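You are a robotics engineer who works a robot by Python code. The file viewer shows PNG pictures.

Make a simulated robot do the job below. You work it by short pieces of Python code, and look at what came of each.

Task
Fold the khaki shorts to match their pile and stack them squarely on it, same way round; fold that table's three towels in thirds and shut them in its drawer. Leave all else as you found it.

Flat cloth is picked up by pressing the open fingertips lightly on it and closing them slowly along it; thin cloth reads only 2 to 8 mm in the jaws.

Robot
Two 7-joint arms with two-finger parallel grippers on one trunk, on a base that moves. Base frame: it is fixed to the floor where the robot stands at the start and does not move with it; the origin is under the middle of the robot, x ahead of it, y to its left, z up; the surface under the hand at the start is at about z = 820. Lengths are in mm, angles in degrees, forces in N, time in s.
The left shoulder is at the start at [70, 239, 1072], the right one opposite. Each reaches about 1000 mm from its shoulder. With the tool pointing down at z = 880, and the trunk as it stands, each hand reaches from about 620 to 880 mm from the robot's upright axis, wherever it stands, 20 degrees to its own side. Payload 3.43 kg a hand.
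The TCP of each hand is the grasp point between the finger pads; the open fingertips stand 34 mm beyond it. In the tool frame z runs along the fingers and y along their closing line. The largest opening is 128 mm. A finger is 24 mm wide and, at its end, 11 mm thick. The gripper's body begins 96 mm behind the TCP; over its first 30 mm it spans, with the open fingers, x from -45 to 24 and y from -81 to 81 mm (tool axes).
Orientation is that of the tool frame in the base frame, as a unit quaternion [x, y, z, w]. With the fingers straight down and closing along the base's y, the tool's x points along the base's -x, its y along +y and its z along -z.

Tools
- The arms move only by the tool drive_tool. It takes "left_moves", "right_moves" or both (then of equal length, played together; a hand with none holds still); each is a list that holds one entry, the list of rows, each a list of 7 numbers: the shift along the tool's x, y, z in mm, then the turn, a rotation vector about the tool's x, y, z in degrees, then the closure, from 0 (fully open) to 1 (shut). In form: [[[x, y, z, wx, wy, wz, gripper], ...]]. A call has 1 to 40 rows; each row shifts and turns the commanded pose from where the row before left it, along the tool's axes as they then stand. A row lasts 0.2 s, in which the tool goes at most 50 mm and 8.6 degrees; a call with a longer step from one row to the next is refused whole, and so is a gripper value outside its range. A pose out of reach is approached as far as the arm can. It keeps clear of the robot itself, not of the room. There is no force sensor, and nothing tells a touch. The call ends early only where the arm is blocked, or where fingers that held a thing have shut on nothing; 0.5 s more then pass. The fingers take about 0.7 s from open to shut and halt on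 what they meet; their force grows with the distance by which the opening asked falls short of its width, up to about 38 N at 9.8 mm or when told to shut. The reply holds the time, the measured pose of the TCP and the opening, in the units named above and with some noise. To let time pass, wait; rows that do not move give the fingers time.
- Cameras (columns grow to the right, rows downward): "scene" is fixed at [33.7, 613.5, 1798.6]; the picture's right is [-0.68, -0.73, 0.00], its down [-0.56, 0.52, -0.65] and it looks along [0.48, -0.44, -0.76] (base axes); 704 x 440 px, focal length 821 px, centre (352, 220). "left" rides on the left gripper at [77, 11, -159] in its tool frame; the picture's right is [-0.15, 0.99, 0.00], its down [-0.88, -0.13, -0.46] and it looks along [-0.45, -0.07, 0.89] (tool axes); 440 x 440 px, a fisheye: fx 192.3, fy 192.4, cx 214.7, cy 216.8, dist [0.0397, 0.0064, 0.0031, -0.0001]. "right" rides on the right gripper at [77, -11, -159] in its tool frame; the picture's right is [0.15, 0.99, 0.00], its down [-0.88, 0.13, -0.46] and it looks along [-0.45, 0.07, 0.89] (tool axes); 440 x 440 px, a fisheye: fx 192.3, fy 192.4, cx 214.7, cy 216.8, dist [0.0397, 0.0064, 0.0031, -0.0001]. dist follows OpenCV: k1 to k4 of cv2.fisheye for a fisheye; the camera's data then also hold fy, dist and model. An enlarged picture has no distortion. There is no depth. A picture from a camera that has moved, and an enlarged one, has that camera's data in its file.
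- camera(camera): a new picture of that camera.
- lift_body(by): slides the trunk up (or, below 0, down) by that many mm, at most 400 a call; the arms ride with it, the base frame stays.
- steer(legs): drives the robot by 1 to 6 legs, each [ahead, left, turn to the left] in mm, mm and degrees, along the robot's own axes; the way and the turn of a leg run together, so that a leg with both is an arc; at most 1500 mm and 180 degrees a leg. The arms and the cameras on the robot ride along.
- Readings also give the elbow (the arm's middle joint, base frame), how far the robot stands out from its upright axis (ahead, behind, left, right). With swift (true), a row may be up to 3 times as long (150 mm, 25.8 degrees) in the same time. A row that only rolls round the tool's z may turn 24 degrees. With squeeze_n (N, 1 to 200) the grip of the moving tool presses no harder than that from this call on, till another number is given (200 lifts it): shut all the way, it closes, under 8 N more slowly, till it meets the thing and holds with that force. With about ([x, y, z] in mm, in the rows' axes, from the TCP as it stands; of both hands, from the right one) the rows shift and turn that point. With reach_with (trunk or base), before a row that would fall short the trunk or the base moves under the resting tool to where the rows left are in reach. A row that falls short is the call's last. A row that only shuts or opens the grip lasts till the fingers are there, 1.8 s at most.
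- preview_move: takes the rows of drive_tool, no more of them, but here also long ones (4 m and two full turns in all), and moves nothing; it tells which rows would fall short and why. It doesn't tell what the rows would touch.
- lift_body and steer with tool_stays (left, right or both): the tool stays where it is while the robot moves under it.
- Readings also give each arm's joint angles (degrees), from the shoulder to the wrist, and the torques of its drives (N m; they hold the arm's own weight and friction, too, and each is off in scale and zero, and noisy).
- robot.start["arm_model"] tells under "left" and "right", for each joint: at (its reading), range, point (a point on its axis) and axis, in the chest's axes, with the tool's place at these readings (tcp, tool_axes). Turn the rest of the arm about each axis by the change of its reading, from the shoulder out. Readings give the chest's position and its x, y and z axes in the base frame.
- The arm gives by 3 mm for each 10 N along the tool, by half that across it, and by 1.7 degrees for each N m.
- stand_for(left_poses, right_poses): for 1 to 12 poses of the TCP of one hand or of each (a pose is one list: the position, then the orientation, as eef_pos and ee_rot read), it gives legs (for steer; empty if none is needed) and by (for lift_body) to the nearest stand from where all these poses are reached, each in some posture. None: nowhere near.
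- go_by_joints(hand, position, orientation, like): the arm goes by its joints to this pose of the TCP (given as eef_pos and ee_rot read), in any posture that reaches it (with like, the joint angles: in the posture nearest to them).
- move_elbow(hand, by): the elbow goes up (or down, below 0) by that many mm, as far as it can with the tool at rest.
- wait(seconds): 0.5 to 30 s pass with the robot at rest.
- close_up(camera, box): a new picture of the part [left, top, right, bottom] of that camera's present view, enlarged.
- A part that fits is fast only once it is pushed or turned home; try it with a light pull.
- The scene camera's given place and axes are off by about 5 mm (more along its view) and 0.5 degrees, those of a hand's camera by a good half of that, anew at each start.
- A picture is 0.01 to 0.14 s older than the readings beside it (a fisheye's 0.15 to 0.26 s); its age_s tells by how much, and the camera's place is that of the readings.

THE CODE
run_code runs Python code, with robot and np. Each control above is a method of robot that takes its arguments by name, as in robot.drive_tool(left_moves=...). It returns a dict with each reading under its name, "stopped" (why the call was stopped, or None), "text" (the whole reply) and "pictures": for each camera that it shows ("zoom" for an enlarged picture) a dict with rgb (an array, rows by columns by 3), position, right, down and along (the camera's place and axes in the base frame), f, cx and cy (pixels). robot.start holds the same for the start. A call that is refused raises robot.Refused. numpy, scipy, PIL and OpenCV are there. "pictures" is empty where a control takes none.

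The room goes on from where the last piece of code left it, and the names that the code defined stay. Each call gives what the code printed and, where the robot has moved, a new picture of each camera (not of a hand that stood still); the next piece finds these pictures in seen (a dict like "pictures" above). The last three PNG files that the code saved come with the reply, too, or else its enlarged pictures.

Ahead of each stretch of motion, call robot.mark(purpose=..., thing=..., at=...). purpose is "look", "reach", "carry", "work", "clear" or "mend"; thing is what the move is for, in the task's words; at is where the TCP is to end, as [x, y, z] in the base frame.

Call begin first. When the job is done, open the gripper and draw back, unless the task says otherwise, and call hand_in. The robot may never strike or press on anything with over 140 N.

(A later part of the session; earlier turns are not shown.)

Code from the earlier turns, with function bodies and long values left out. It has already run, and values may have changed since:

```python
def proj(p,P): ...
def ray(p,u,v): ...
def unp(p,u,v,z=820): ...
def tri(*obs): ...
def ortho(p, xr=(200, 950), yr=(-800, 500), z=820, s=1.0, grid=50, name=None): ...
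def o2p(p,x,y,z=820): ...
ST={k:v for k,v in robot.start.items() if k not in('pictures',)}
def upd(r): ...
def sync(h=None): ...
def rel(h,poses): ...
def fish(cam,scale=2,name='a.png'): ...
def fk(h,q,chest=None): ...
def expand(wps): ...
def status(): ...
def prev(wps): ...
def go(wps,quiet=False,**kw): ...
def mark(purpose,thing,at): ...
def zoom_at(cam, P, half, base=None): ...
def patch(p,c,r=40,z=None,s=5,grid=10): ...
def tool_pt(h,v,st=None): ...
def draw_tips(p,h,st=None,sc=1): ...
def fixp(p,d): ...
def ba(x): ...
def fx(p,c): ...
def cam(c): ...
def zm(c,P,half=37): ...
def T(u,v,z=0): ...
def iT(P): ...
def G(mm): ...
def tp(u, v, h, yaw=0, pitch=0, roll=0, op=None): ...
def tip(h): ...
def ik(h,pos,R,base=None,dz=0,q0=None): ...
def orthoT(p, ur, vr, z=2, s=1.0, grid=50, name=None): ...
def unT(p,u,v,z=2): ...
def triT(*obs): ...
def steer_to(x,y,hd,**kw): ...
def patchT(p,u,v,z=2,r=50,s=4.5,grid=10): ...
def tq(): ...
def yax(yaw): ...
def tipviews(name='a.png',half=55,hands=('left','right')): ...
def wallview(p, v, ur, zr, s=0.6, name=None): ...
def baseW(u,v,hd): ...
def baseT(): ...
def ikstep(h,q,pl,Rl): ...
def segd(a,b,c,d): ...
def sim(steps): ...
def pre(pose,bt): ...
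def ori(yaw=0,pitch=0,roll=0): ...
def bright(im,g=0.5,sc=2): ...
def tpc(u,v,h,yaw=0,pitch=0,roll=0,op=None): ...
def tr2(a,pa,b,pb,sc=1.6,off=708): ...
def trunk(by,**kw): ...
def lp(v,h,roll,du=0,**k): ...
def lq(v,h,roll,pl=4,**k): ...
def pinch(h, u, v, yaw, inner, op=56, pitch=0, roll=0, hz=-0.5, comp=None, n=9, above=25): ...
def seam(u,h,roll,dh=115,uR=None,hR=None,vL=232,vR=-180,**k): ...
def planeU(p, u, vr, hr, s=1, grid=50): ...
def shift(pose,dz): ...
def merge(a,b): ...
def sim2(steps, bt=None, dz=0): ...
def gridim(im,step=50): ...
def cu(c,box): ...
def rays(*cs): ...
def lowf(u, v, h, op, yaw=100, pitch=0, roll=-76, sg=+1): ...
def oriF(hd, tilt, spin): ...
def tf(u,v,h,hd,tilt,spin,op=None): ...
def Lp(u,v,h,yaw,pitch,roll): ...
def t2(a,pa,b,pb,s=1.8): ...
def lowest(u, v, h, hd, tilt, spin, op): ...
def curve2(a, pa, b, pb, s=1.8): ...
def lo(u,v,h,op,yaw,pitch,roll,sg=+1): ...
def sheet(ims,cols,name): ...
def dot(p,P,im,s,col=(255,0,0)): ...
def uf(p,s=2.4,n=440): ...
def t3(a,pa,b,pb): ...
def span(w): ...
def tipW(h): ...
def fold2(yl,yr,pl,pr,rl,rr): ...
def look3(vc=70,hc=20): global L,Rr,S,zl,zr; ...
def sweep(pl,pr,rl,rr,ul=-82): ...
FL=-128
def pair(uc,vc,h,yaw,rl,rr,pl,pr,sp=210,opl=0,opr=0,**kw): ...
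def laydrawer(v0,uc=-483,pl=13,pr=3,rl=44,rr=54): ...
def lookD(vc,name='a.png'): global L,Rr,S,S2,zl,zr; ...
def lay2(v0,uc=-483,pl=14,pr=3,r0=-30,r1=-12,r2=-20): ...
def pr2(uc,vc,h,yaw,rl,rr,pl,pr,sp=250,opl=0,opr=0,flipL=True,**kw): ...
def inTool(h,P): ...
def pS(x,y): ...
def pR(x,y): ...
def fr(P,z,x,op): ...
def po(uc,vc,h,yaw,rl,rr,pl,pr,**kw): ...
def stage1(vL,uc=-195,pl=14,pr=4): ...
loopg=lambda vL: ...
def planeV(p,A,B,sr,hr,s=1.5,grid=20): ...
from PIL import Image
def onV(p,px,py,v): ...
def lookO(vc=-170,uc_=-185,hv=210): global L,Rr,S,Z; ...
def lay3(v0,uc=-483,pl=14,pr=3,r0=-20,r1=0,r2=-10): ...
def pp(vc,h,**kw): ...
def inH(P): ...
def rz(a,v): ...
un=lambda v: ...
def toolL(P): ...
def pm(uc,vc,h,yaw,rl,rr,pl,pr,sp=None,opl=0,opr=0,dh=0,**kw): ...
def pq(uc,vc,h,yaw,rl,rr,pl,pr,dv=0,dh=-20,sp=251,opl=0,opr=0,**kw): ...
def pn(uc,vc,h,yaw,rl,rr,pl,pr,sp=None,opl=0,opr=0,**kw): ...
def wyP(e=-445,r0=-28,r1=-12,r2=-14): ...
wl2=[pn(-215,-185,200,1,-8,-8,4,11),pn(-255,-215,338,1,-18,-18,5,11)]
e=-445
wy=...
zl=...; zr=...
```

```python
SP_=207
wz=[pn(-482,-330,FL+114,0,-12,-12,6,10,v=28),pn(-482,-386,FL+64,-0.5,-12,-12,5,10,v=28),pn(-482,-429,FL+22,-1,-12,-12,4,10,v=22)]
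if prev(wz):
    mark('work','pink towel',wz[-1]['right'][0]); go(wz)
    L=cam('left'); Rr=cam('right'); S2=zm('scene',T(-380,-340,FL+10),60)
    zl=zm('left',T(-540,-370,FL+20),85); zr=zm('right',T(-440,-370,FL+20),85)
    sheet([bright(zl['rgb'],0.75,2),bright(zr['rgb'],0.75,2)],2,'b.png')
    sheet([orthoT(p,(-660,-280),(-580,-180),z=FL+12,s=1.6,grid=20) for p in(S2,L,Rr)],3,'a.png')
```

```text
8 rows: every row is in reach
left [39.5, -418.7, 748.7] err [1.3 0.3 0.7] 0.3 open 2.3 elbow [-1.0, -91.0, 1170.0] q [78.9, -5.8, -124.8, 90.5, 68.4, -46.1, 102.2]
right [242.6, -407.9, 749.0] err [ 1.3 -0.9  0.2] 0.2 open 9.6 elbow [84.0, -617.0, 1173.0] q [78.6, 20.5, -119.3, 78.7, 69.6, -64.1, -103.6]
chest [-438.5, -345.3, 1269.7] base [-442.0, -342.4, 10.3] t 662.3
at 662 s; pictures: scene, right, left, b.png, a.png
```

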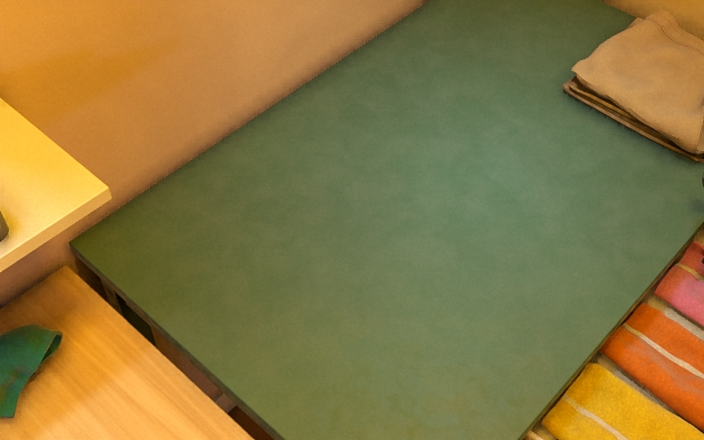

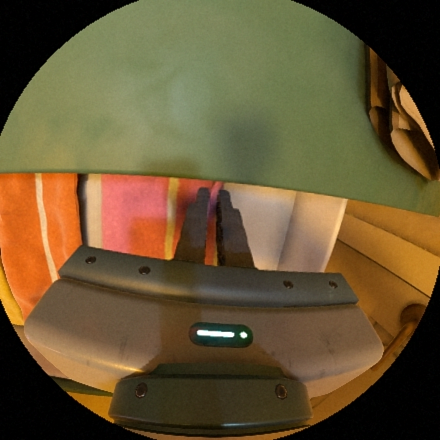

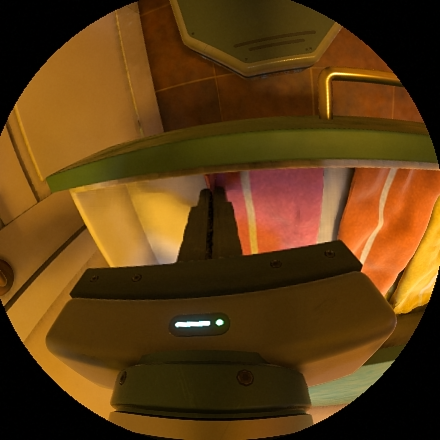

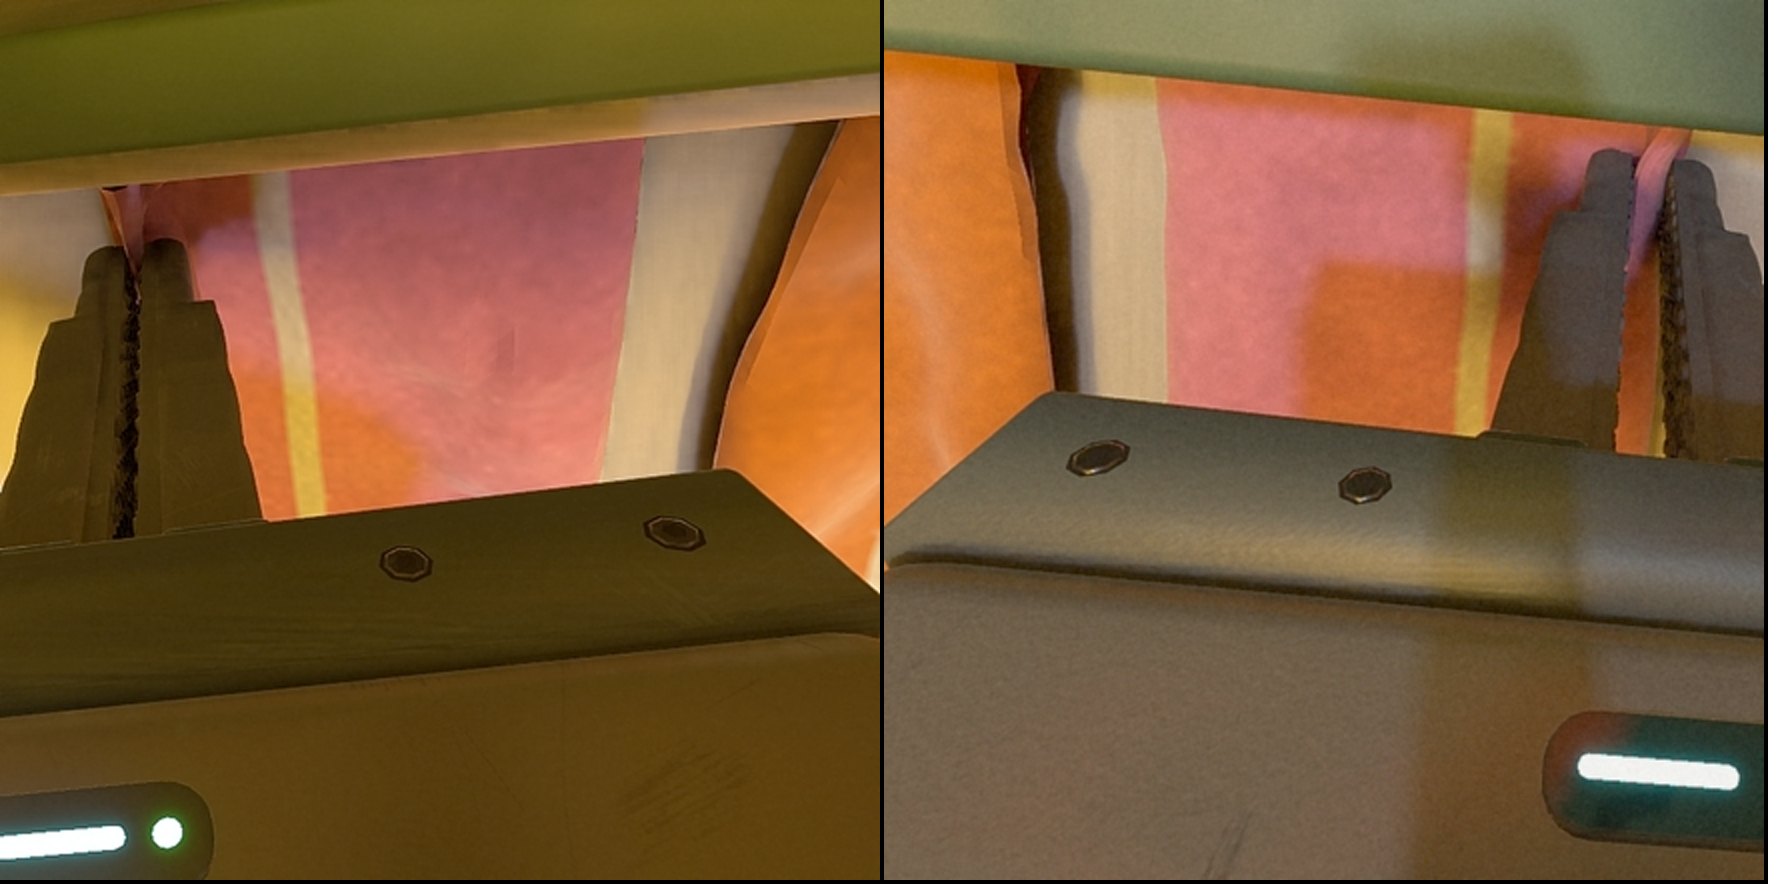

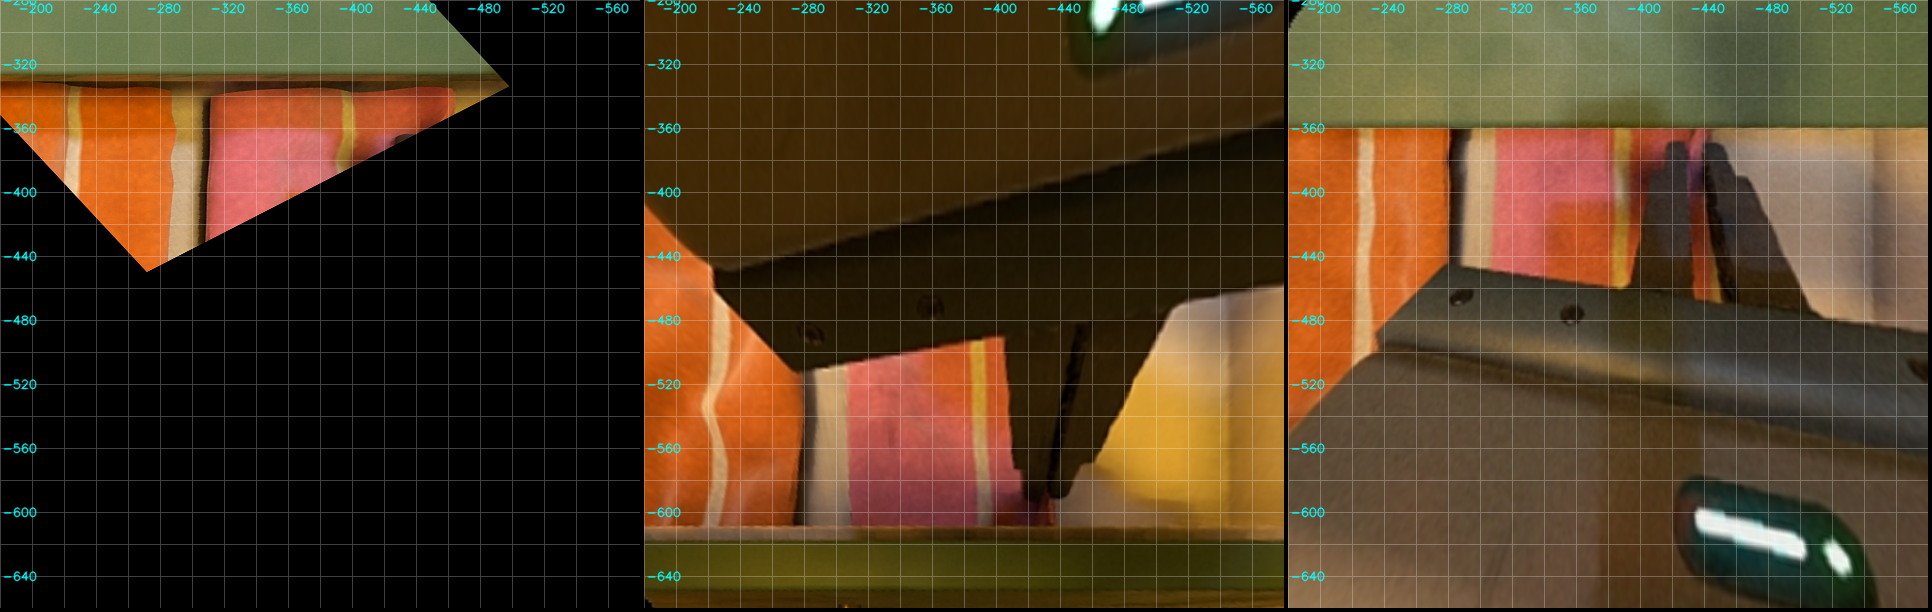

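```python
wr=[pn(-482,-431,FL+15,-1,-7,-7,4,10,v=10),pn(-482,-436,FL+15,-1,-6,-6,4,10,opl=30,opr=30,n=3),pn(-482,-462,FL+20,-1,-6,-6,4,10,opl=44,opr=44,n=2),pn(-482,-462,FL+70,-1,-8,-8,4,10,opl=44,opr=44),pn(-480,-400,80,0,-4,-6,8,10,opl=44,opr=44)]
sim([('arms',wr)])
if prev(wr):
    mark('clear','pink towel',wr[-1]['right'][0]); go(wr)
    L=cam('left'); Rr=cam('right'); S2=zm('scene',T(-380,-300,FL+10),90)
    zl=zm('left',T(-530,-370,FL+10),65); zr=zm('right',T(-440,-370,FL+10),65)
    sheet([bright(zl['rgb'],0.7,2),bright(zr['rgb'],0.7,2)],2,'b.png')
    sheet([bright(S2['rgb'],0.7,2)],1,'c.png')
    sheet([orthoT(p,(-660,-280),(-560,60),z=FL+12,s=1.5,grid=20) for p in(L,Rr)],2,'a.png')
```

```text
gap 58 vmin -708 | l e0 q[79, -9, -126, 88, 72, -50, 101] el[-598, -118, 348] | r e0 q[78, 23, -118, 80, 69, -60, -104] el[-559, -644, 344]
  gap 57 vmin -717 | l e0 q[79, -10, -126, 86, 74, -51, 100] el[-600, -128, 348] | r e0 q[78, 24, -118, 81, 69, -59, -105] el[-561, -652, 345]
  gap 56 vmin -739 | l e0 q[78, -13, -125, 83, 75, -52, 99] el[-604, -149, 347] | r e0 q[78, 27, -118, 83, 69, -58, -106] el[-566, -674, 352]
  gap 57 vmin -744 | l e0 q[83, -11, -121, 90, 77, -53, 101] el[-594, -132, 382] | r e0 q[83, 28, -118, 88, 71, -63, -105] el[-562, -679, 385]
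  gap 61 vmin -742 | l e0 q[99, -4, -115, 107, 82, -61, 108] el[-588, -82, 502] | r e0 q[94, 26, -112, 94, 81, -72, -105] el[-552, -662, 463]
12 rows: every row is in reach
left [37.0, -396.9, 935.8] err [ 1.  -0.3  0.5] 0.1 open 44.4 elbow [9.0, -64.0, 1283.0] q [92.9, -2.0, -109.0, 106.4, 77.8, -69.0, 105.8]
right [241.6, -380.2, 935.6] err [ 0.5 -0.5  0.2] 0.1 open 43.5 elbow [88.0, -658.0, 1287.0] q [93.9, 26.6, -112.2, 93.6, 80.3, -72.4, -104.5]
chest [-438.5, -345.4, 1272.0] base [-442.0, -342.4, 10.3] t 665.8
at 666 s; pictures: scene, right, left, b.png, c.png, a.png
```

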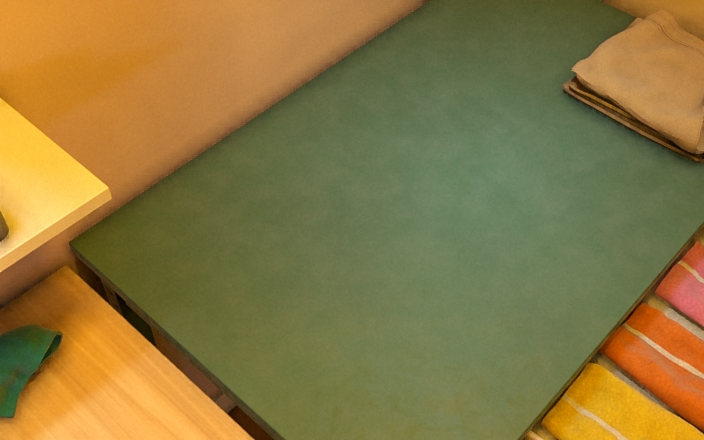

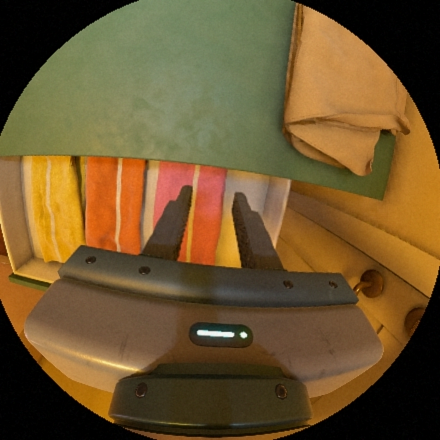

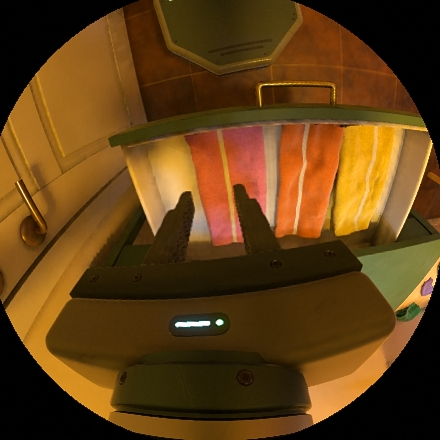

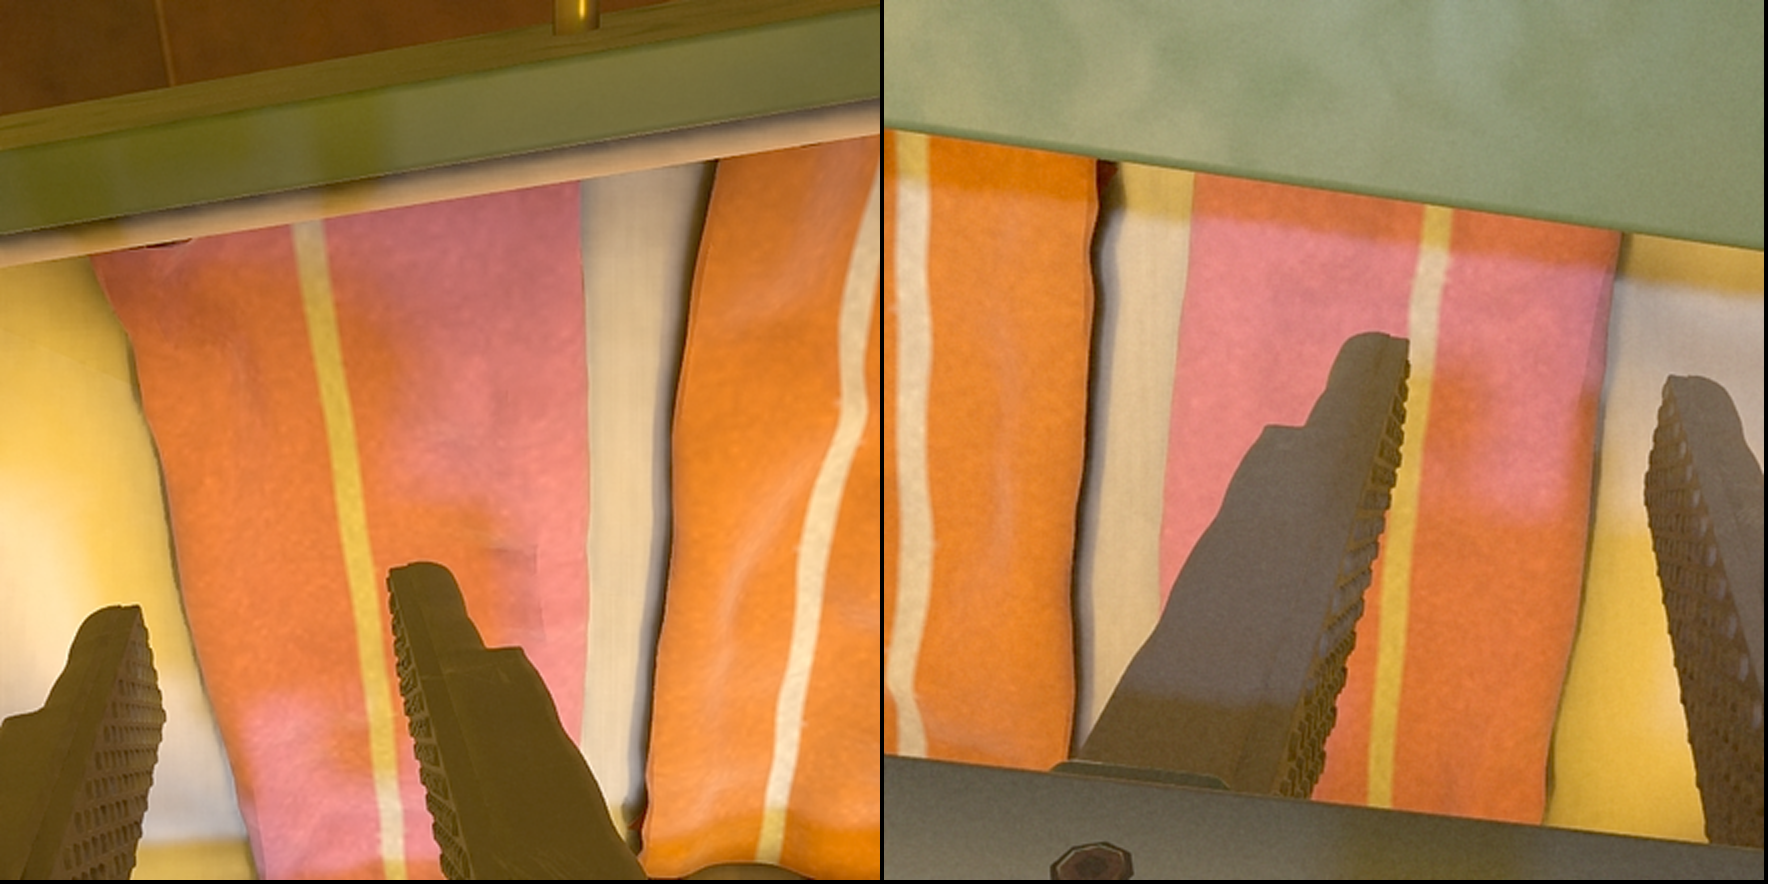

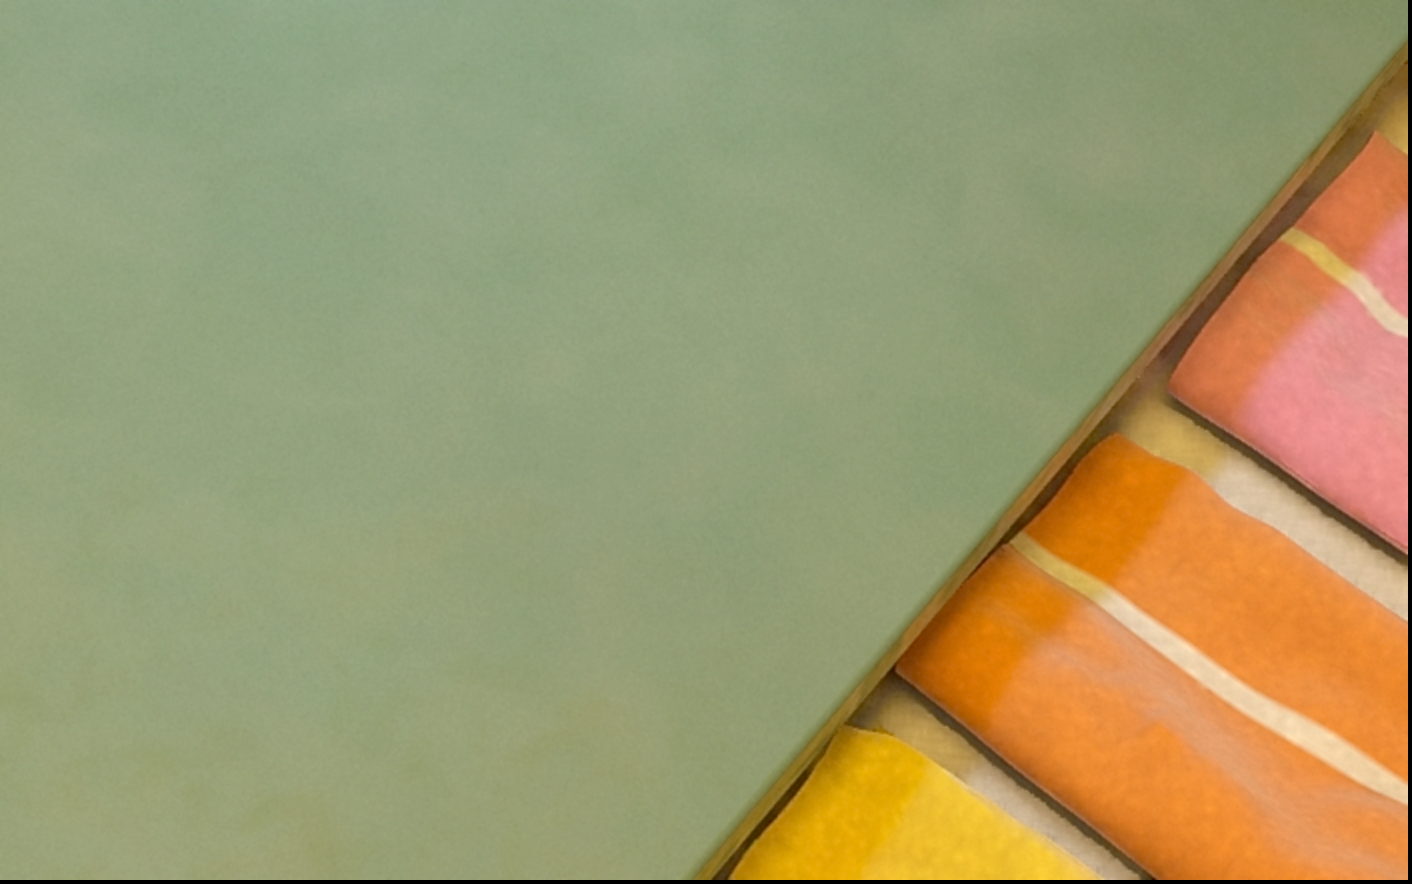

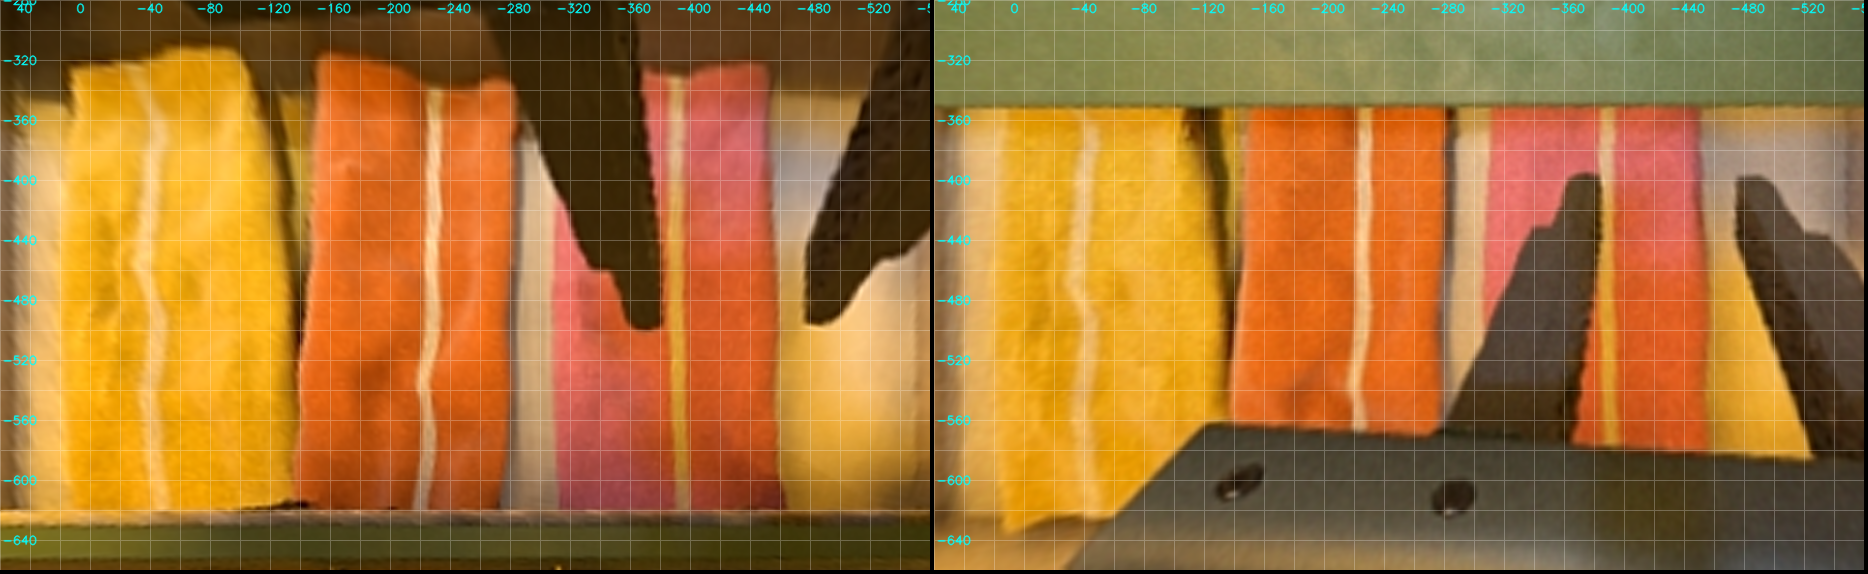

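```python
print('handle',unT(L,258,86,-91).round(),unT(L,333,85,-91).round())
wa=[{'left':tp(-680,-300,60,0,12,0,10),'right':tp(-450,-440,170,180,-14,4,60)},{'left':tp(-738,-255,10,0,15,0,0),'right':tp(-480,-460,210,180,-16,4,70)},{'left':tp(-736,-248,-112,0,15,0,0),'v':35}]
wp_=[{'left':tp(-700,-248,-112,0,15,0,0),'v':15},{'left':tp(-390,-248,-112,0,15,0,0),'v':35},{'left':tp(-366,-248,-112,0,15,0,0),'v':9}]
sim([('arms',wa+wp_)]); prev(wa+wp_)
```

```text
handle [-694. -317.  -91.] [-696. -178.  -91.]
  gap 96 vmin -804 | l e0 q[93, 3, -116, 132, 64, -76, 128] el[-586, -27, 457] | r e0 q[104, 37, -111, 116, 80, -77, -94] el[-590, -740, 522]
  gap 185 vmin -832 | l e0 q[85, 3, -126, 141, 48, -83, 141] el[-589, -27, 395] | r e0 q[108, 41, -109, 124, 81, -80, -92] el[-611, -767, 545]
  gap 219 vmin -832 | l e0 q[74, 4, -137, 128, 34, -78, 138] el[-611, -18, 306]
  gap 237 vmin -832 | l e0 q[76, 5, -136, 124, 36, -73, 134] el[-605, -9, 326]
  gap 149 vmin -832 | l e0 q[84, 1, -134, 74, 77, -42, 81] el[-590, -38, 383]
  gap 151 vmin -832 | l e0 q[83, 0, -133, 68, 82, -42, 74] el[-591, -45, 374]
25 rows: every row is in reach
at 666 s; pictures: scene
```

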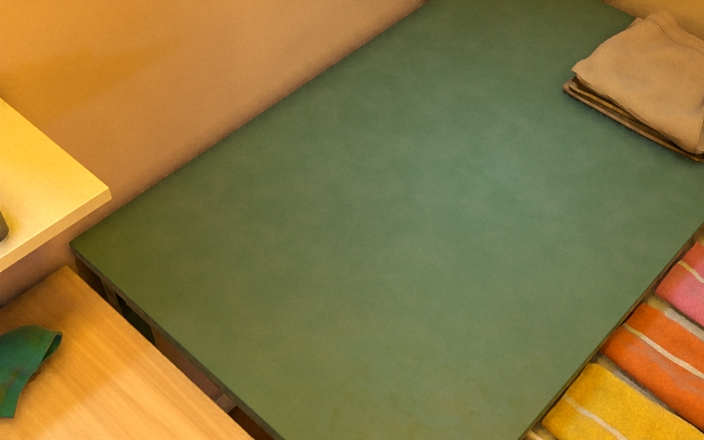

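```python
wa=[{'left':tp(-680,-305,55,0,8,0,10),'right':tp(-365,-395,150,180,-10,6,50)},{'left':tp(-732,-255,5,0,8,0,0),'right':tp(-355,-395,200,180,-10,6,60)},{'left':tp(-732,-248,-112,0,8,0,0),'v':35}]
wp_=[{'left':tp(-700,-248,-112,0,9,0,0),'v':15},{'left':tp(-390,-248,-112,0,15,0,0),'v':35},{'left':tp(-366,-248,-112,0,15,0,0),'v':9}]
sim([('arms',wa+wp_)]); prev(wa+wp_)
```

```text
gap 106 vmin -727 | l e0 q[92, 4, -115, 128, 68, -73, 123] el[-586, -21, 452] | r e0 q[99, 26, -109, 92, 86, -77, -108] el[-555, -662, 501]
  gap 236 vmin -726 | l e0 q[86, 7, -123, 137, 55, -76, 132] el[-592, 4, 401] | r e0 q[103, 26, -108, 90, 90, -80, -111] el[-559, -660, 527]
  gap 268 vmin -725 | l e0 q[74, 8, -132, 125, 42, -71, 129] el[-612, 8, 313]
  gap 278 vmin -725 | l e0 q[76, 8, -132, 122, 44, -68, 126] el[-609, 12, 327]
  gap 115 vmin -725 | l e0 q[82, 3, -129, 74, 74, -45, 80] el[-593, -24, 368]
  gap 103 vmin -725 | l e0 q[81, 2, -128, 68, 78, -45, 73] el[-594, -34, 360]
25 rows: every row is in reach
at 666 s; pictures: scene
```

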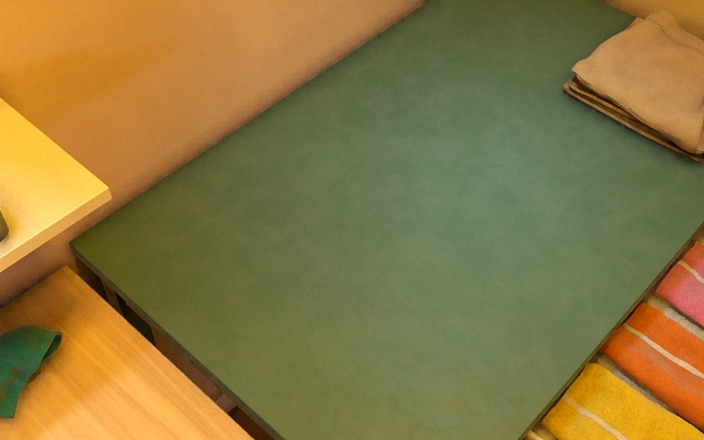

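```python
wp_=[{'left':tp(-690,-248,-112,0,9,0,0),'v':14},{'left':tp(-410,-248,-112,0,15,0,0),'v':28},{'left':tp(-378,-248,-112,0,15,0,0),'v':11}]
if prev(wa+wp_):
    mark('reach','drawer',wa[-1]['left'][0]); go(wa,quiet=True)
    mark('work','drawer',wp_[-1]['left'][0]); go(wp_); print(tip('left'))
    L=cam('left'); zl=zm('left',T(-355,-248,-91),75); S2=zm('scene',T(-340,-100,-80),110)
    sheet([bright(zl['rgb'],0.6,2)],1,'b.png'); sheet([bright(S2['rgb'],0.6,2)],1,'c.png')
```

```text
26 rows: every row is in reach
left [225.2, -231.9, 742.7] err [-0.2  0.  -1.2] 0.6 open 0.0 elbow [-9.0, -19.0, 1169.0] q [78.7, 4.0, -122.9, 69.9, 72.9, -49.2, 74.0]
right [262.0, -373.3, 1054.8] err [-0.2 -0.3 -0.6] 0.1 open 59.7 elbow [80.0, -658.0, 1353.0] q [103.4, 26.5, -108.0, 91.2, 90.0, -79.8, -110.5]
chest [-437.8, -344.9, 1270.2] base [-441.9, -342.4, 10.3] t 672.2
[-378.5 -248.  -110.2]
at 672 s; pictures: scene, right, left, b.png, c.png
```

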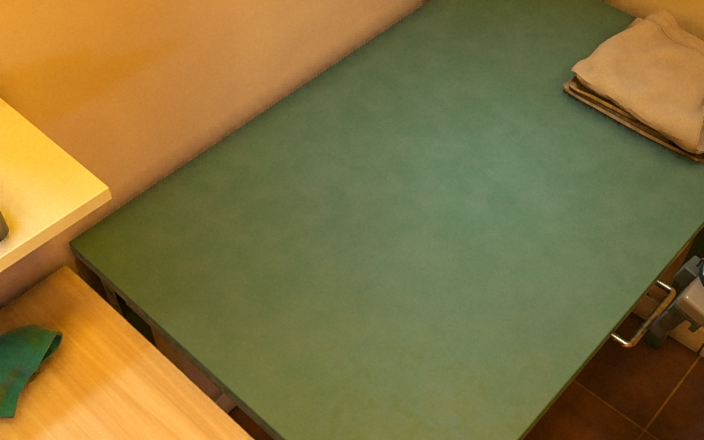

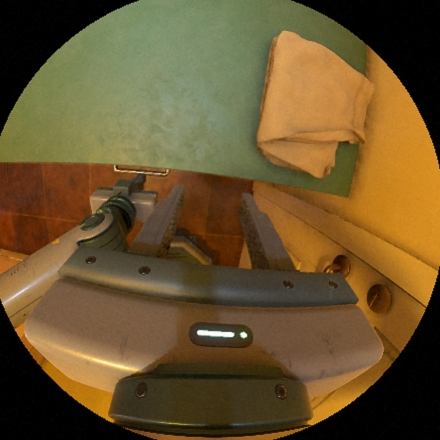

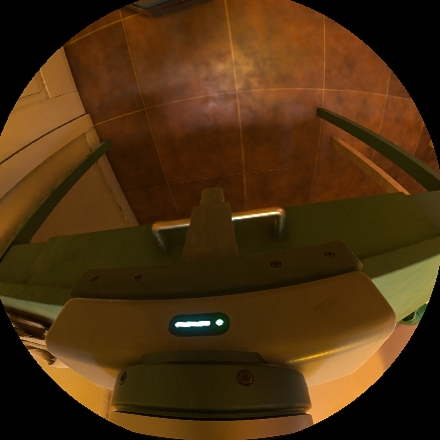

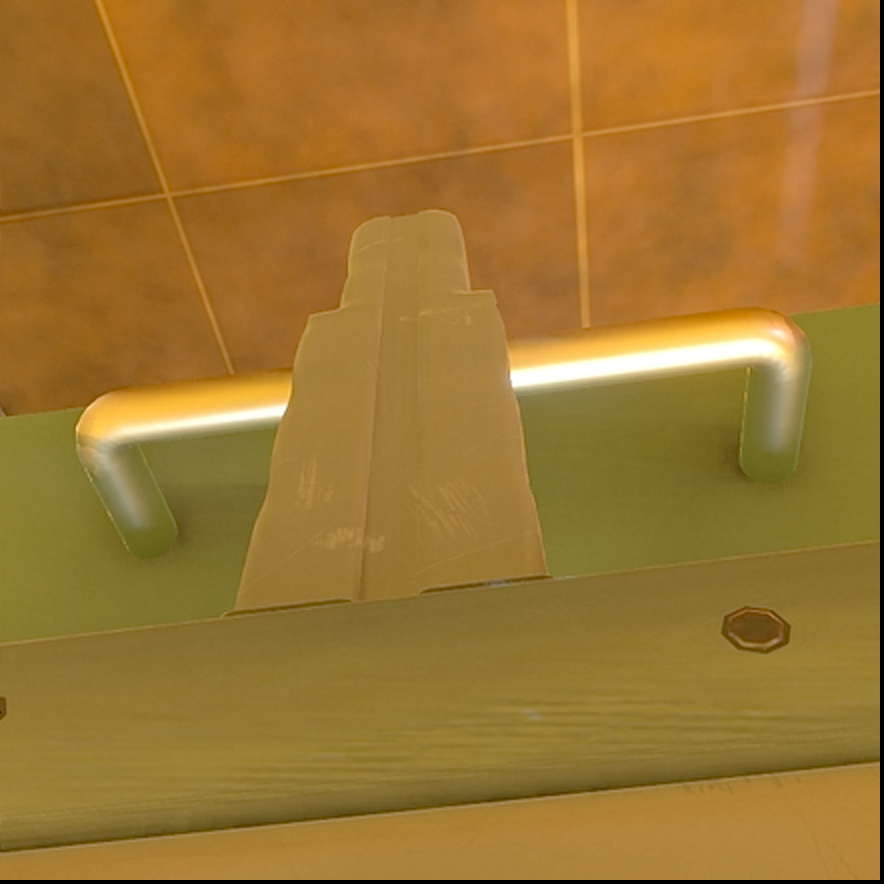

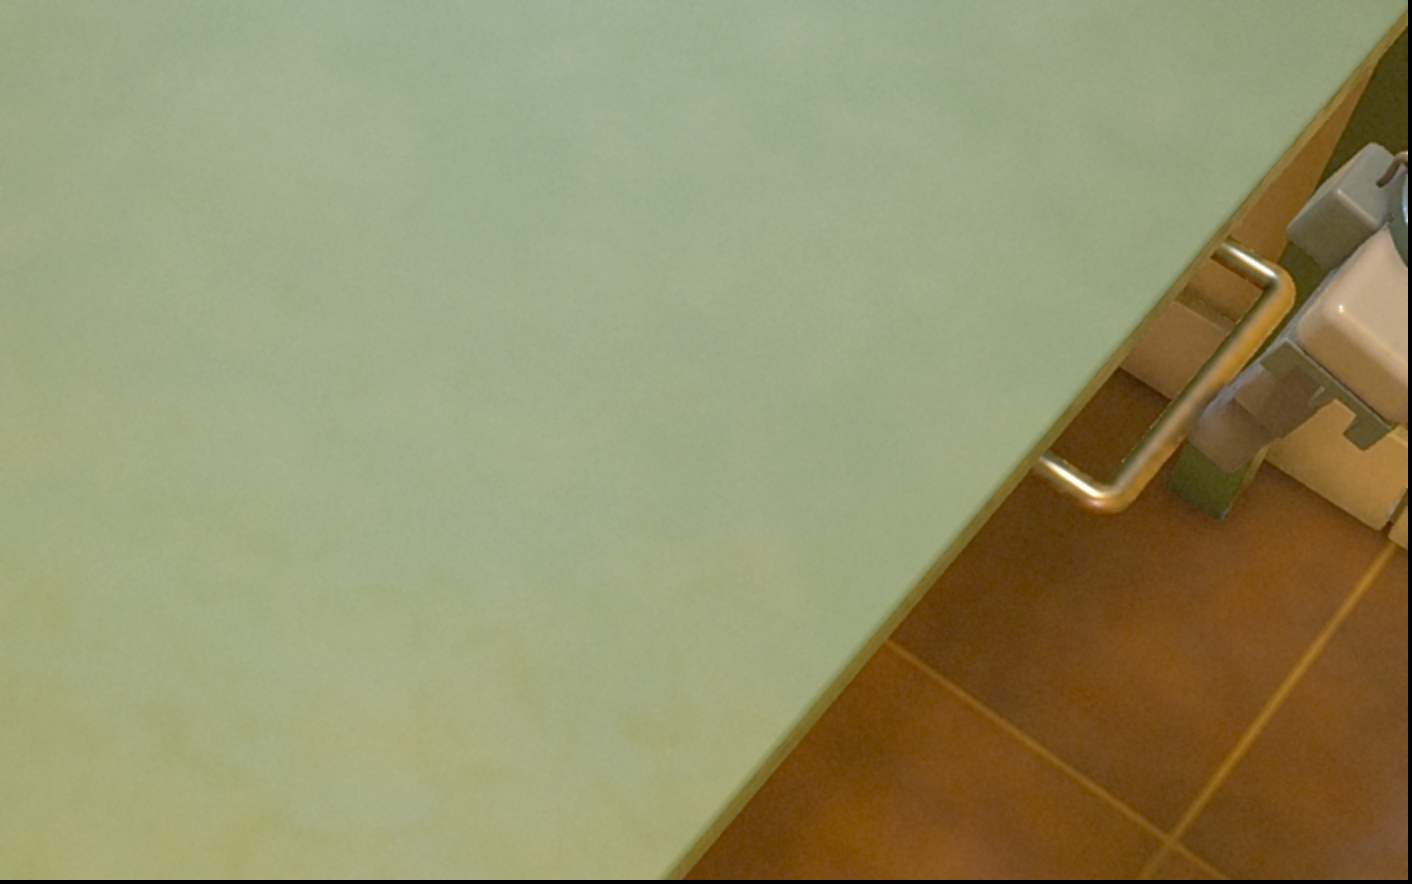

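```python
print('scene',unT(S2,1160/2,445/2,-91).round(1),unT(S2,1250/2,338/2,-91).round(1))
print('left',unT(zl,200/2,405/2,-91).round(1),unT(zl,650/2,348/2,-91).round(1))
S0=fx(robot.start['pictures']['scene'],'scene') if 'scene' in robot.start['pictures'] else None
Sn=cam('scene')
box=(590,260,700,370)
def crop(p): return np.array(Image.fromarray(p['rgb']).crop(box).resize((770,770),Image.BICUBIC))
sheet([bright(crop(S0),0.7,1),bright(crop(Sn),0.7,1)],2,'a.png')
```

```text
scene [-365.9 -215.3  -91. ] [-366.4 -284.5  -91. ]
left [-366.2 -293.6  -91. ] [-365.7 -203.2  -91. ]
at 672 s; pictures: a.png
```

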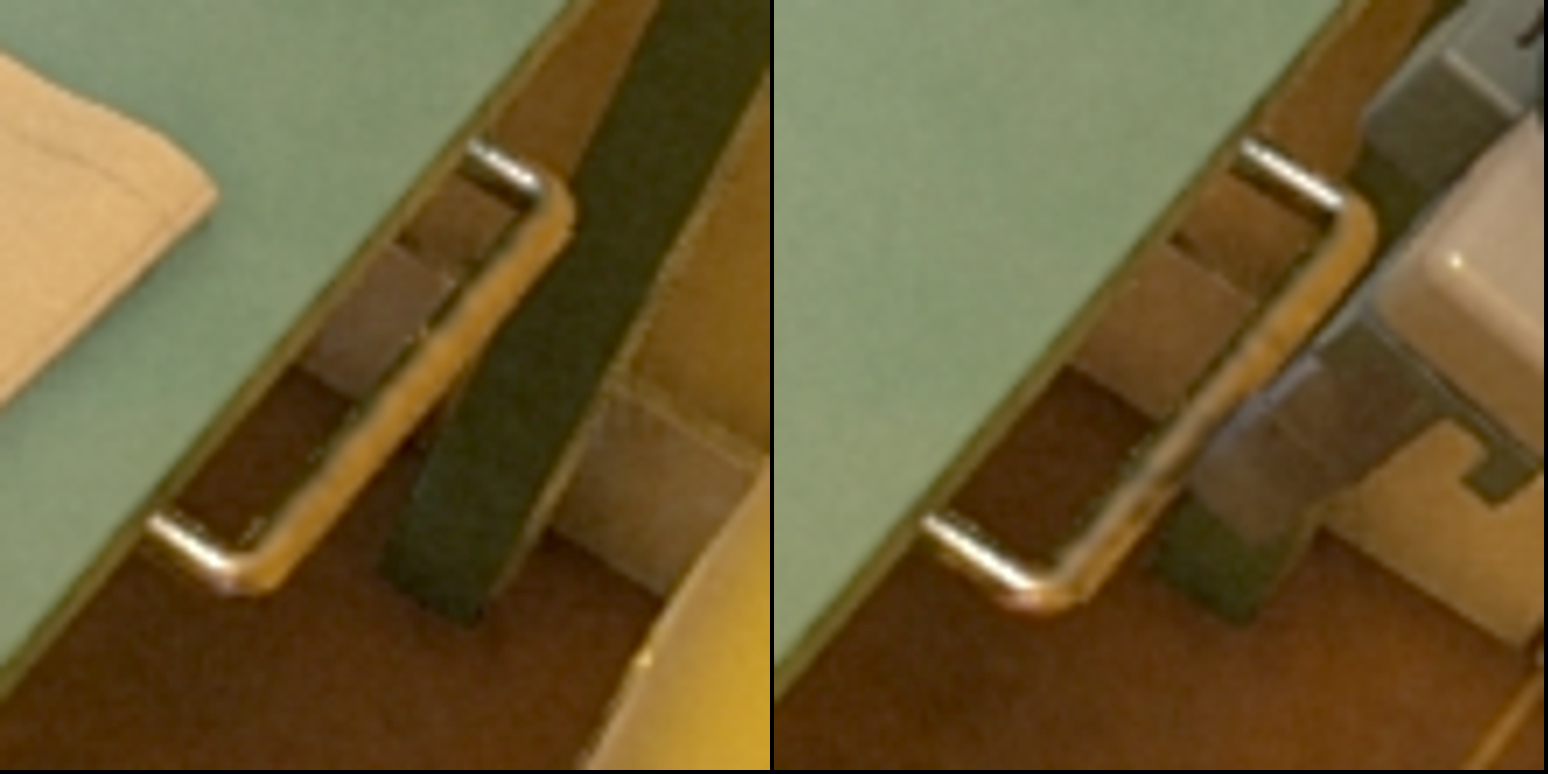

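```python
wq=[{'left':tp(-365.5,-248,-112,0,15,0,0),'v':5}]
mark('work','drawer',wq[-1]['left'][0]); go(wq); print(tip('left'),ST['left_joint torques'])
Sn=cam('scene'); S2=zm('scene',T(-340,-100,-80),110)
sheet([bright(crop(S0),0.7,1),bright(crop(Sn),0.7,1)],2,'a.png')
```

```text
left [232.2, -231.1, 743.6] err [-5.6 -0.1 -0.3] 0.9 open 0.0 elbow [-10.0, -24.0, 1166.0] q [78.2, 3.3, -122.2, 67.1, 74.7, -49.4, 70.9]
right [260.2, -373.0, 1056.1] err [-2.   0.   0.7] 0.2 open 59.7 elbow [80.0, -657.0, 1353.0] q [103.4, 26.4, -108.0, 91.0, 90.0, -79.8, -110.6]
chest [-440.7, -344.9, 1270.2] base [-442.3, -342.4, 10.3] t 673.1
[-371.6 -247.7 -109.4] [35.25, 0.61, 10.34, -7.6, -3.01, 1.37, 0.13]
at 673 s; pictures: scene, left, a.png
```

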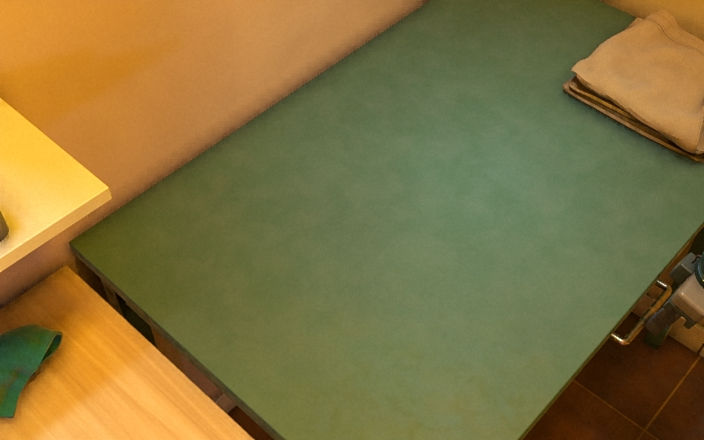

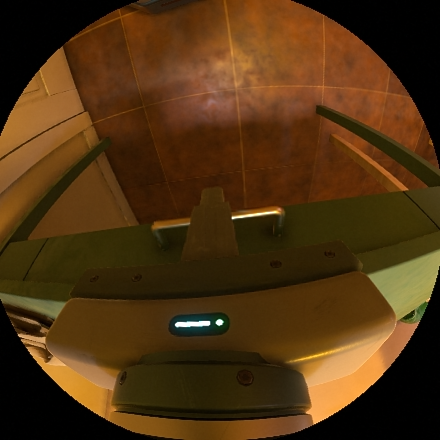

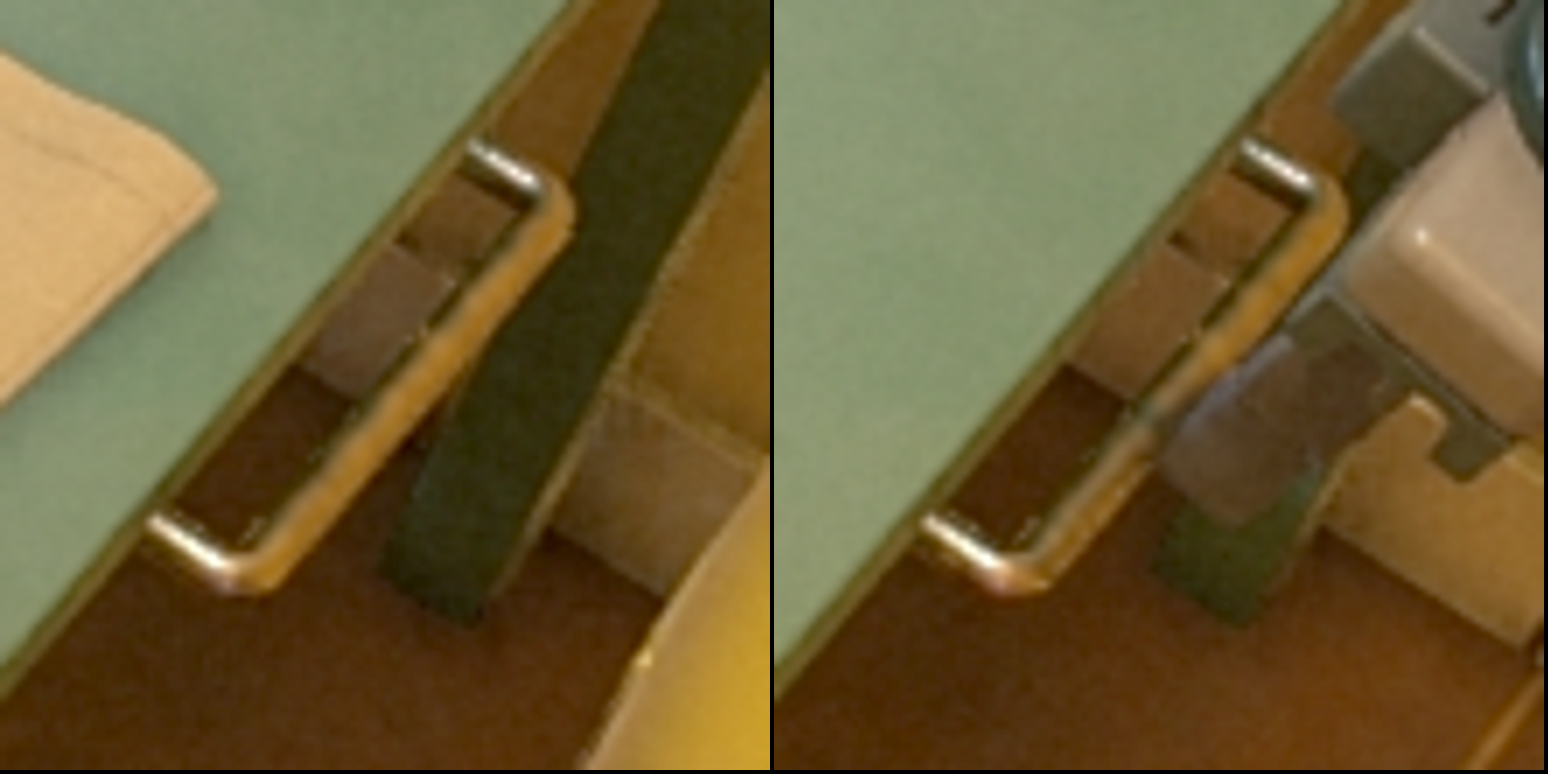

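```python
wq=[{'left':tp(-430,-245,-108,0,15,0,0),'v':32}]
wq2=[{'left':tp(-500,-190,40,0,12,0,70),'right':tp(-370,-380,220,180,-10,3,100)},{'left':tp(-540,-110,190,0,10,0,128),'right':tp(-390,-360,250,180,-10,0,128)}]
sim([('arms',wq+wq2)])
if prev(wq+wq2):
    mark('clear','drawer',wq2[-1]['left'][0]); go(wq+wq2)
    upd(robot.wait(seconds=1.0))
    Sn=cam('scene'); Rr=cam('right'); L=cam('left')
    sheet([np.array(Image.fromarray(S0['rgb']).resize((985,616),Image.LANCZOS)),np.array(Image.fromarray(Sn['rgb']).resize((985,616),Image.LANCZOS))],2,'a.png')
    zr=zm('right',T(-150,-640,40),75); Z=zm('scene',T(-120,-620,30),70)
    sheet([bright(zr['rgb'],0.8,2),orthoT(Rr,(-380,60),(-860,-420),z=45,s=2,grid=20)],2,'b.png'); sheet([bright(Z['rgb'],0.8,2)],1,'c.png')
```

```text
gap 116 vmin -728 | l e0 q[81, 7, -125, 83, 65, -51, 87] el[-601, 5, 360]
  gap 112 vmin -730 | l e0 q[97, 20, -122, 110, 72, -59, 91] el[-618, 94, 478] | r e0 q[104, 27, -106, 93, 92, -80, -109] el[-565, -666, 537]
  gap 122 vmin -734 | l e0 q[114, 34, -119, 123, 89, -65, 80] el[-694, 186, 582] | r e0 q[107, 27, -104, 96, 95, -80, -106] el[-570, -669, 552]
11 rows: every row is in reach
left [56.0, -107.0, 1046.3] err [-0.1 -0.4  0.7] 0.1 open 127.6 elbow [-117.0, 174.0, 1409.0] q [114.5, 33.4, -119.3, 123.2, 88.6, -64.8, 81.0]
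right [224.1, -345.2, 1105.8] err [-0.8 -0.9  0.2] 0.0 open 127.9 elbow [72.0, -669.0, 1375.0] q [106.6, 28.0, -103.4, 97.3, 94.0, -80.0, -105.7]
chest [-438.7, -344.1, 1268.9] base [-442.0, -342.4, 10.3] t 676.5
at 678 s; pictures: scene, right, left, a.png, b.png, c.png
```

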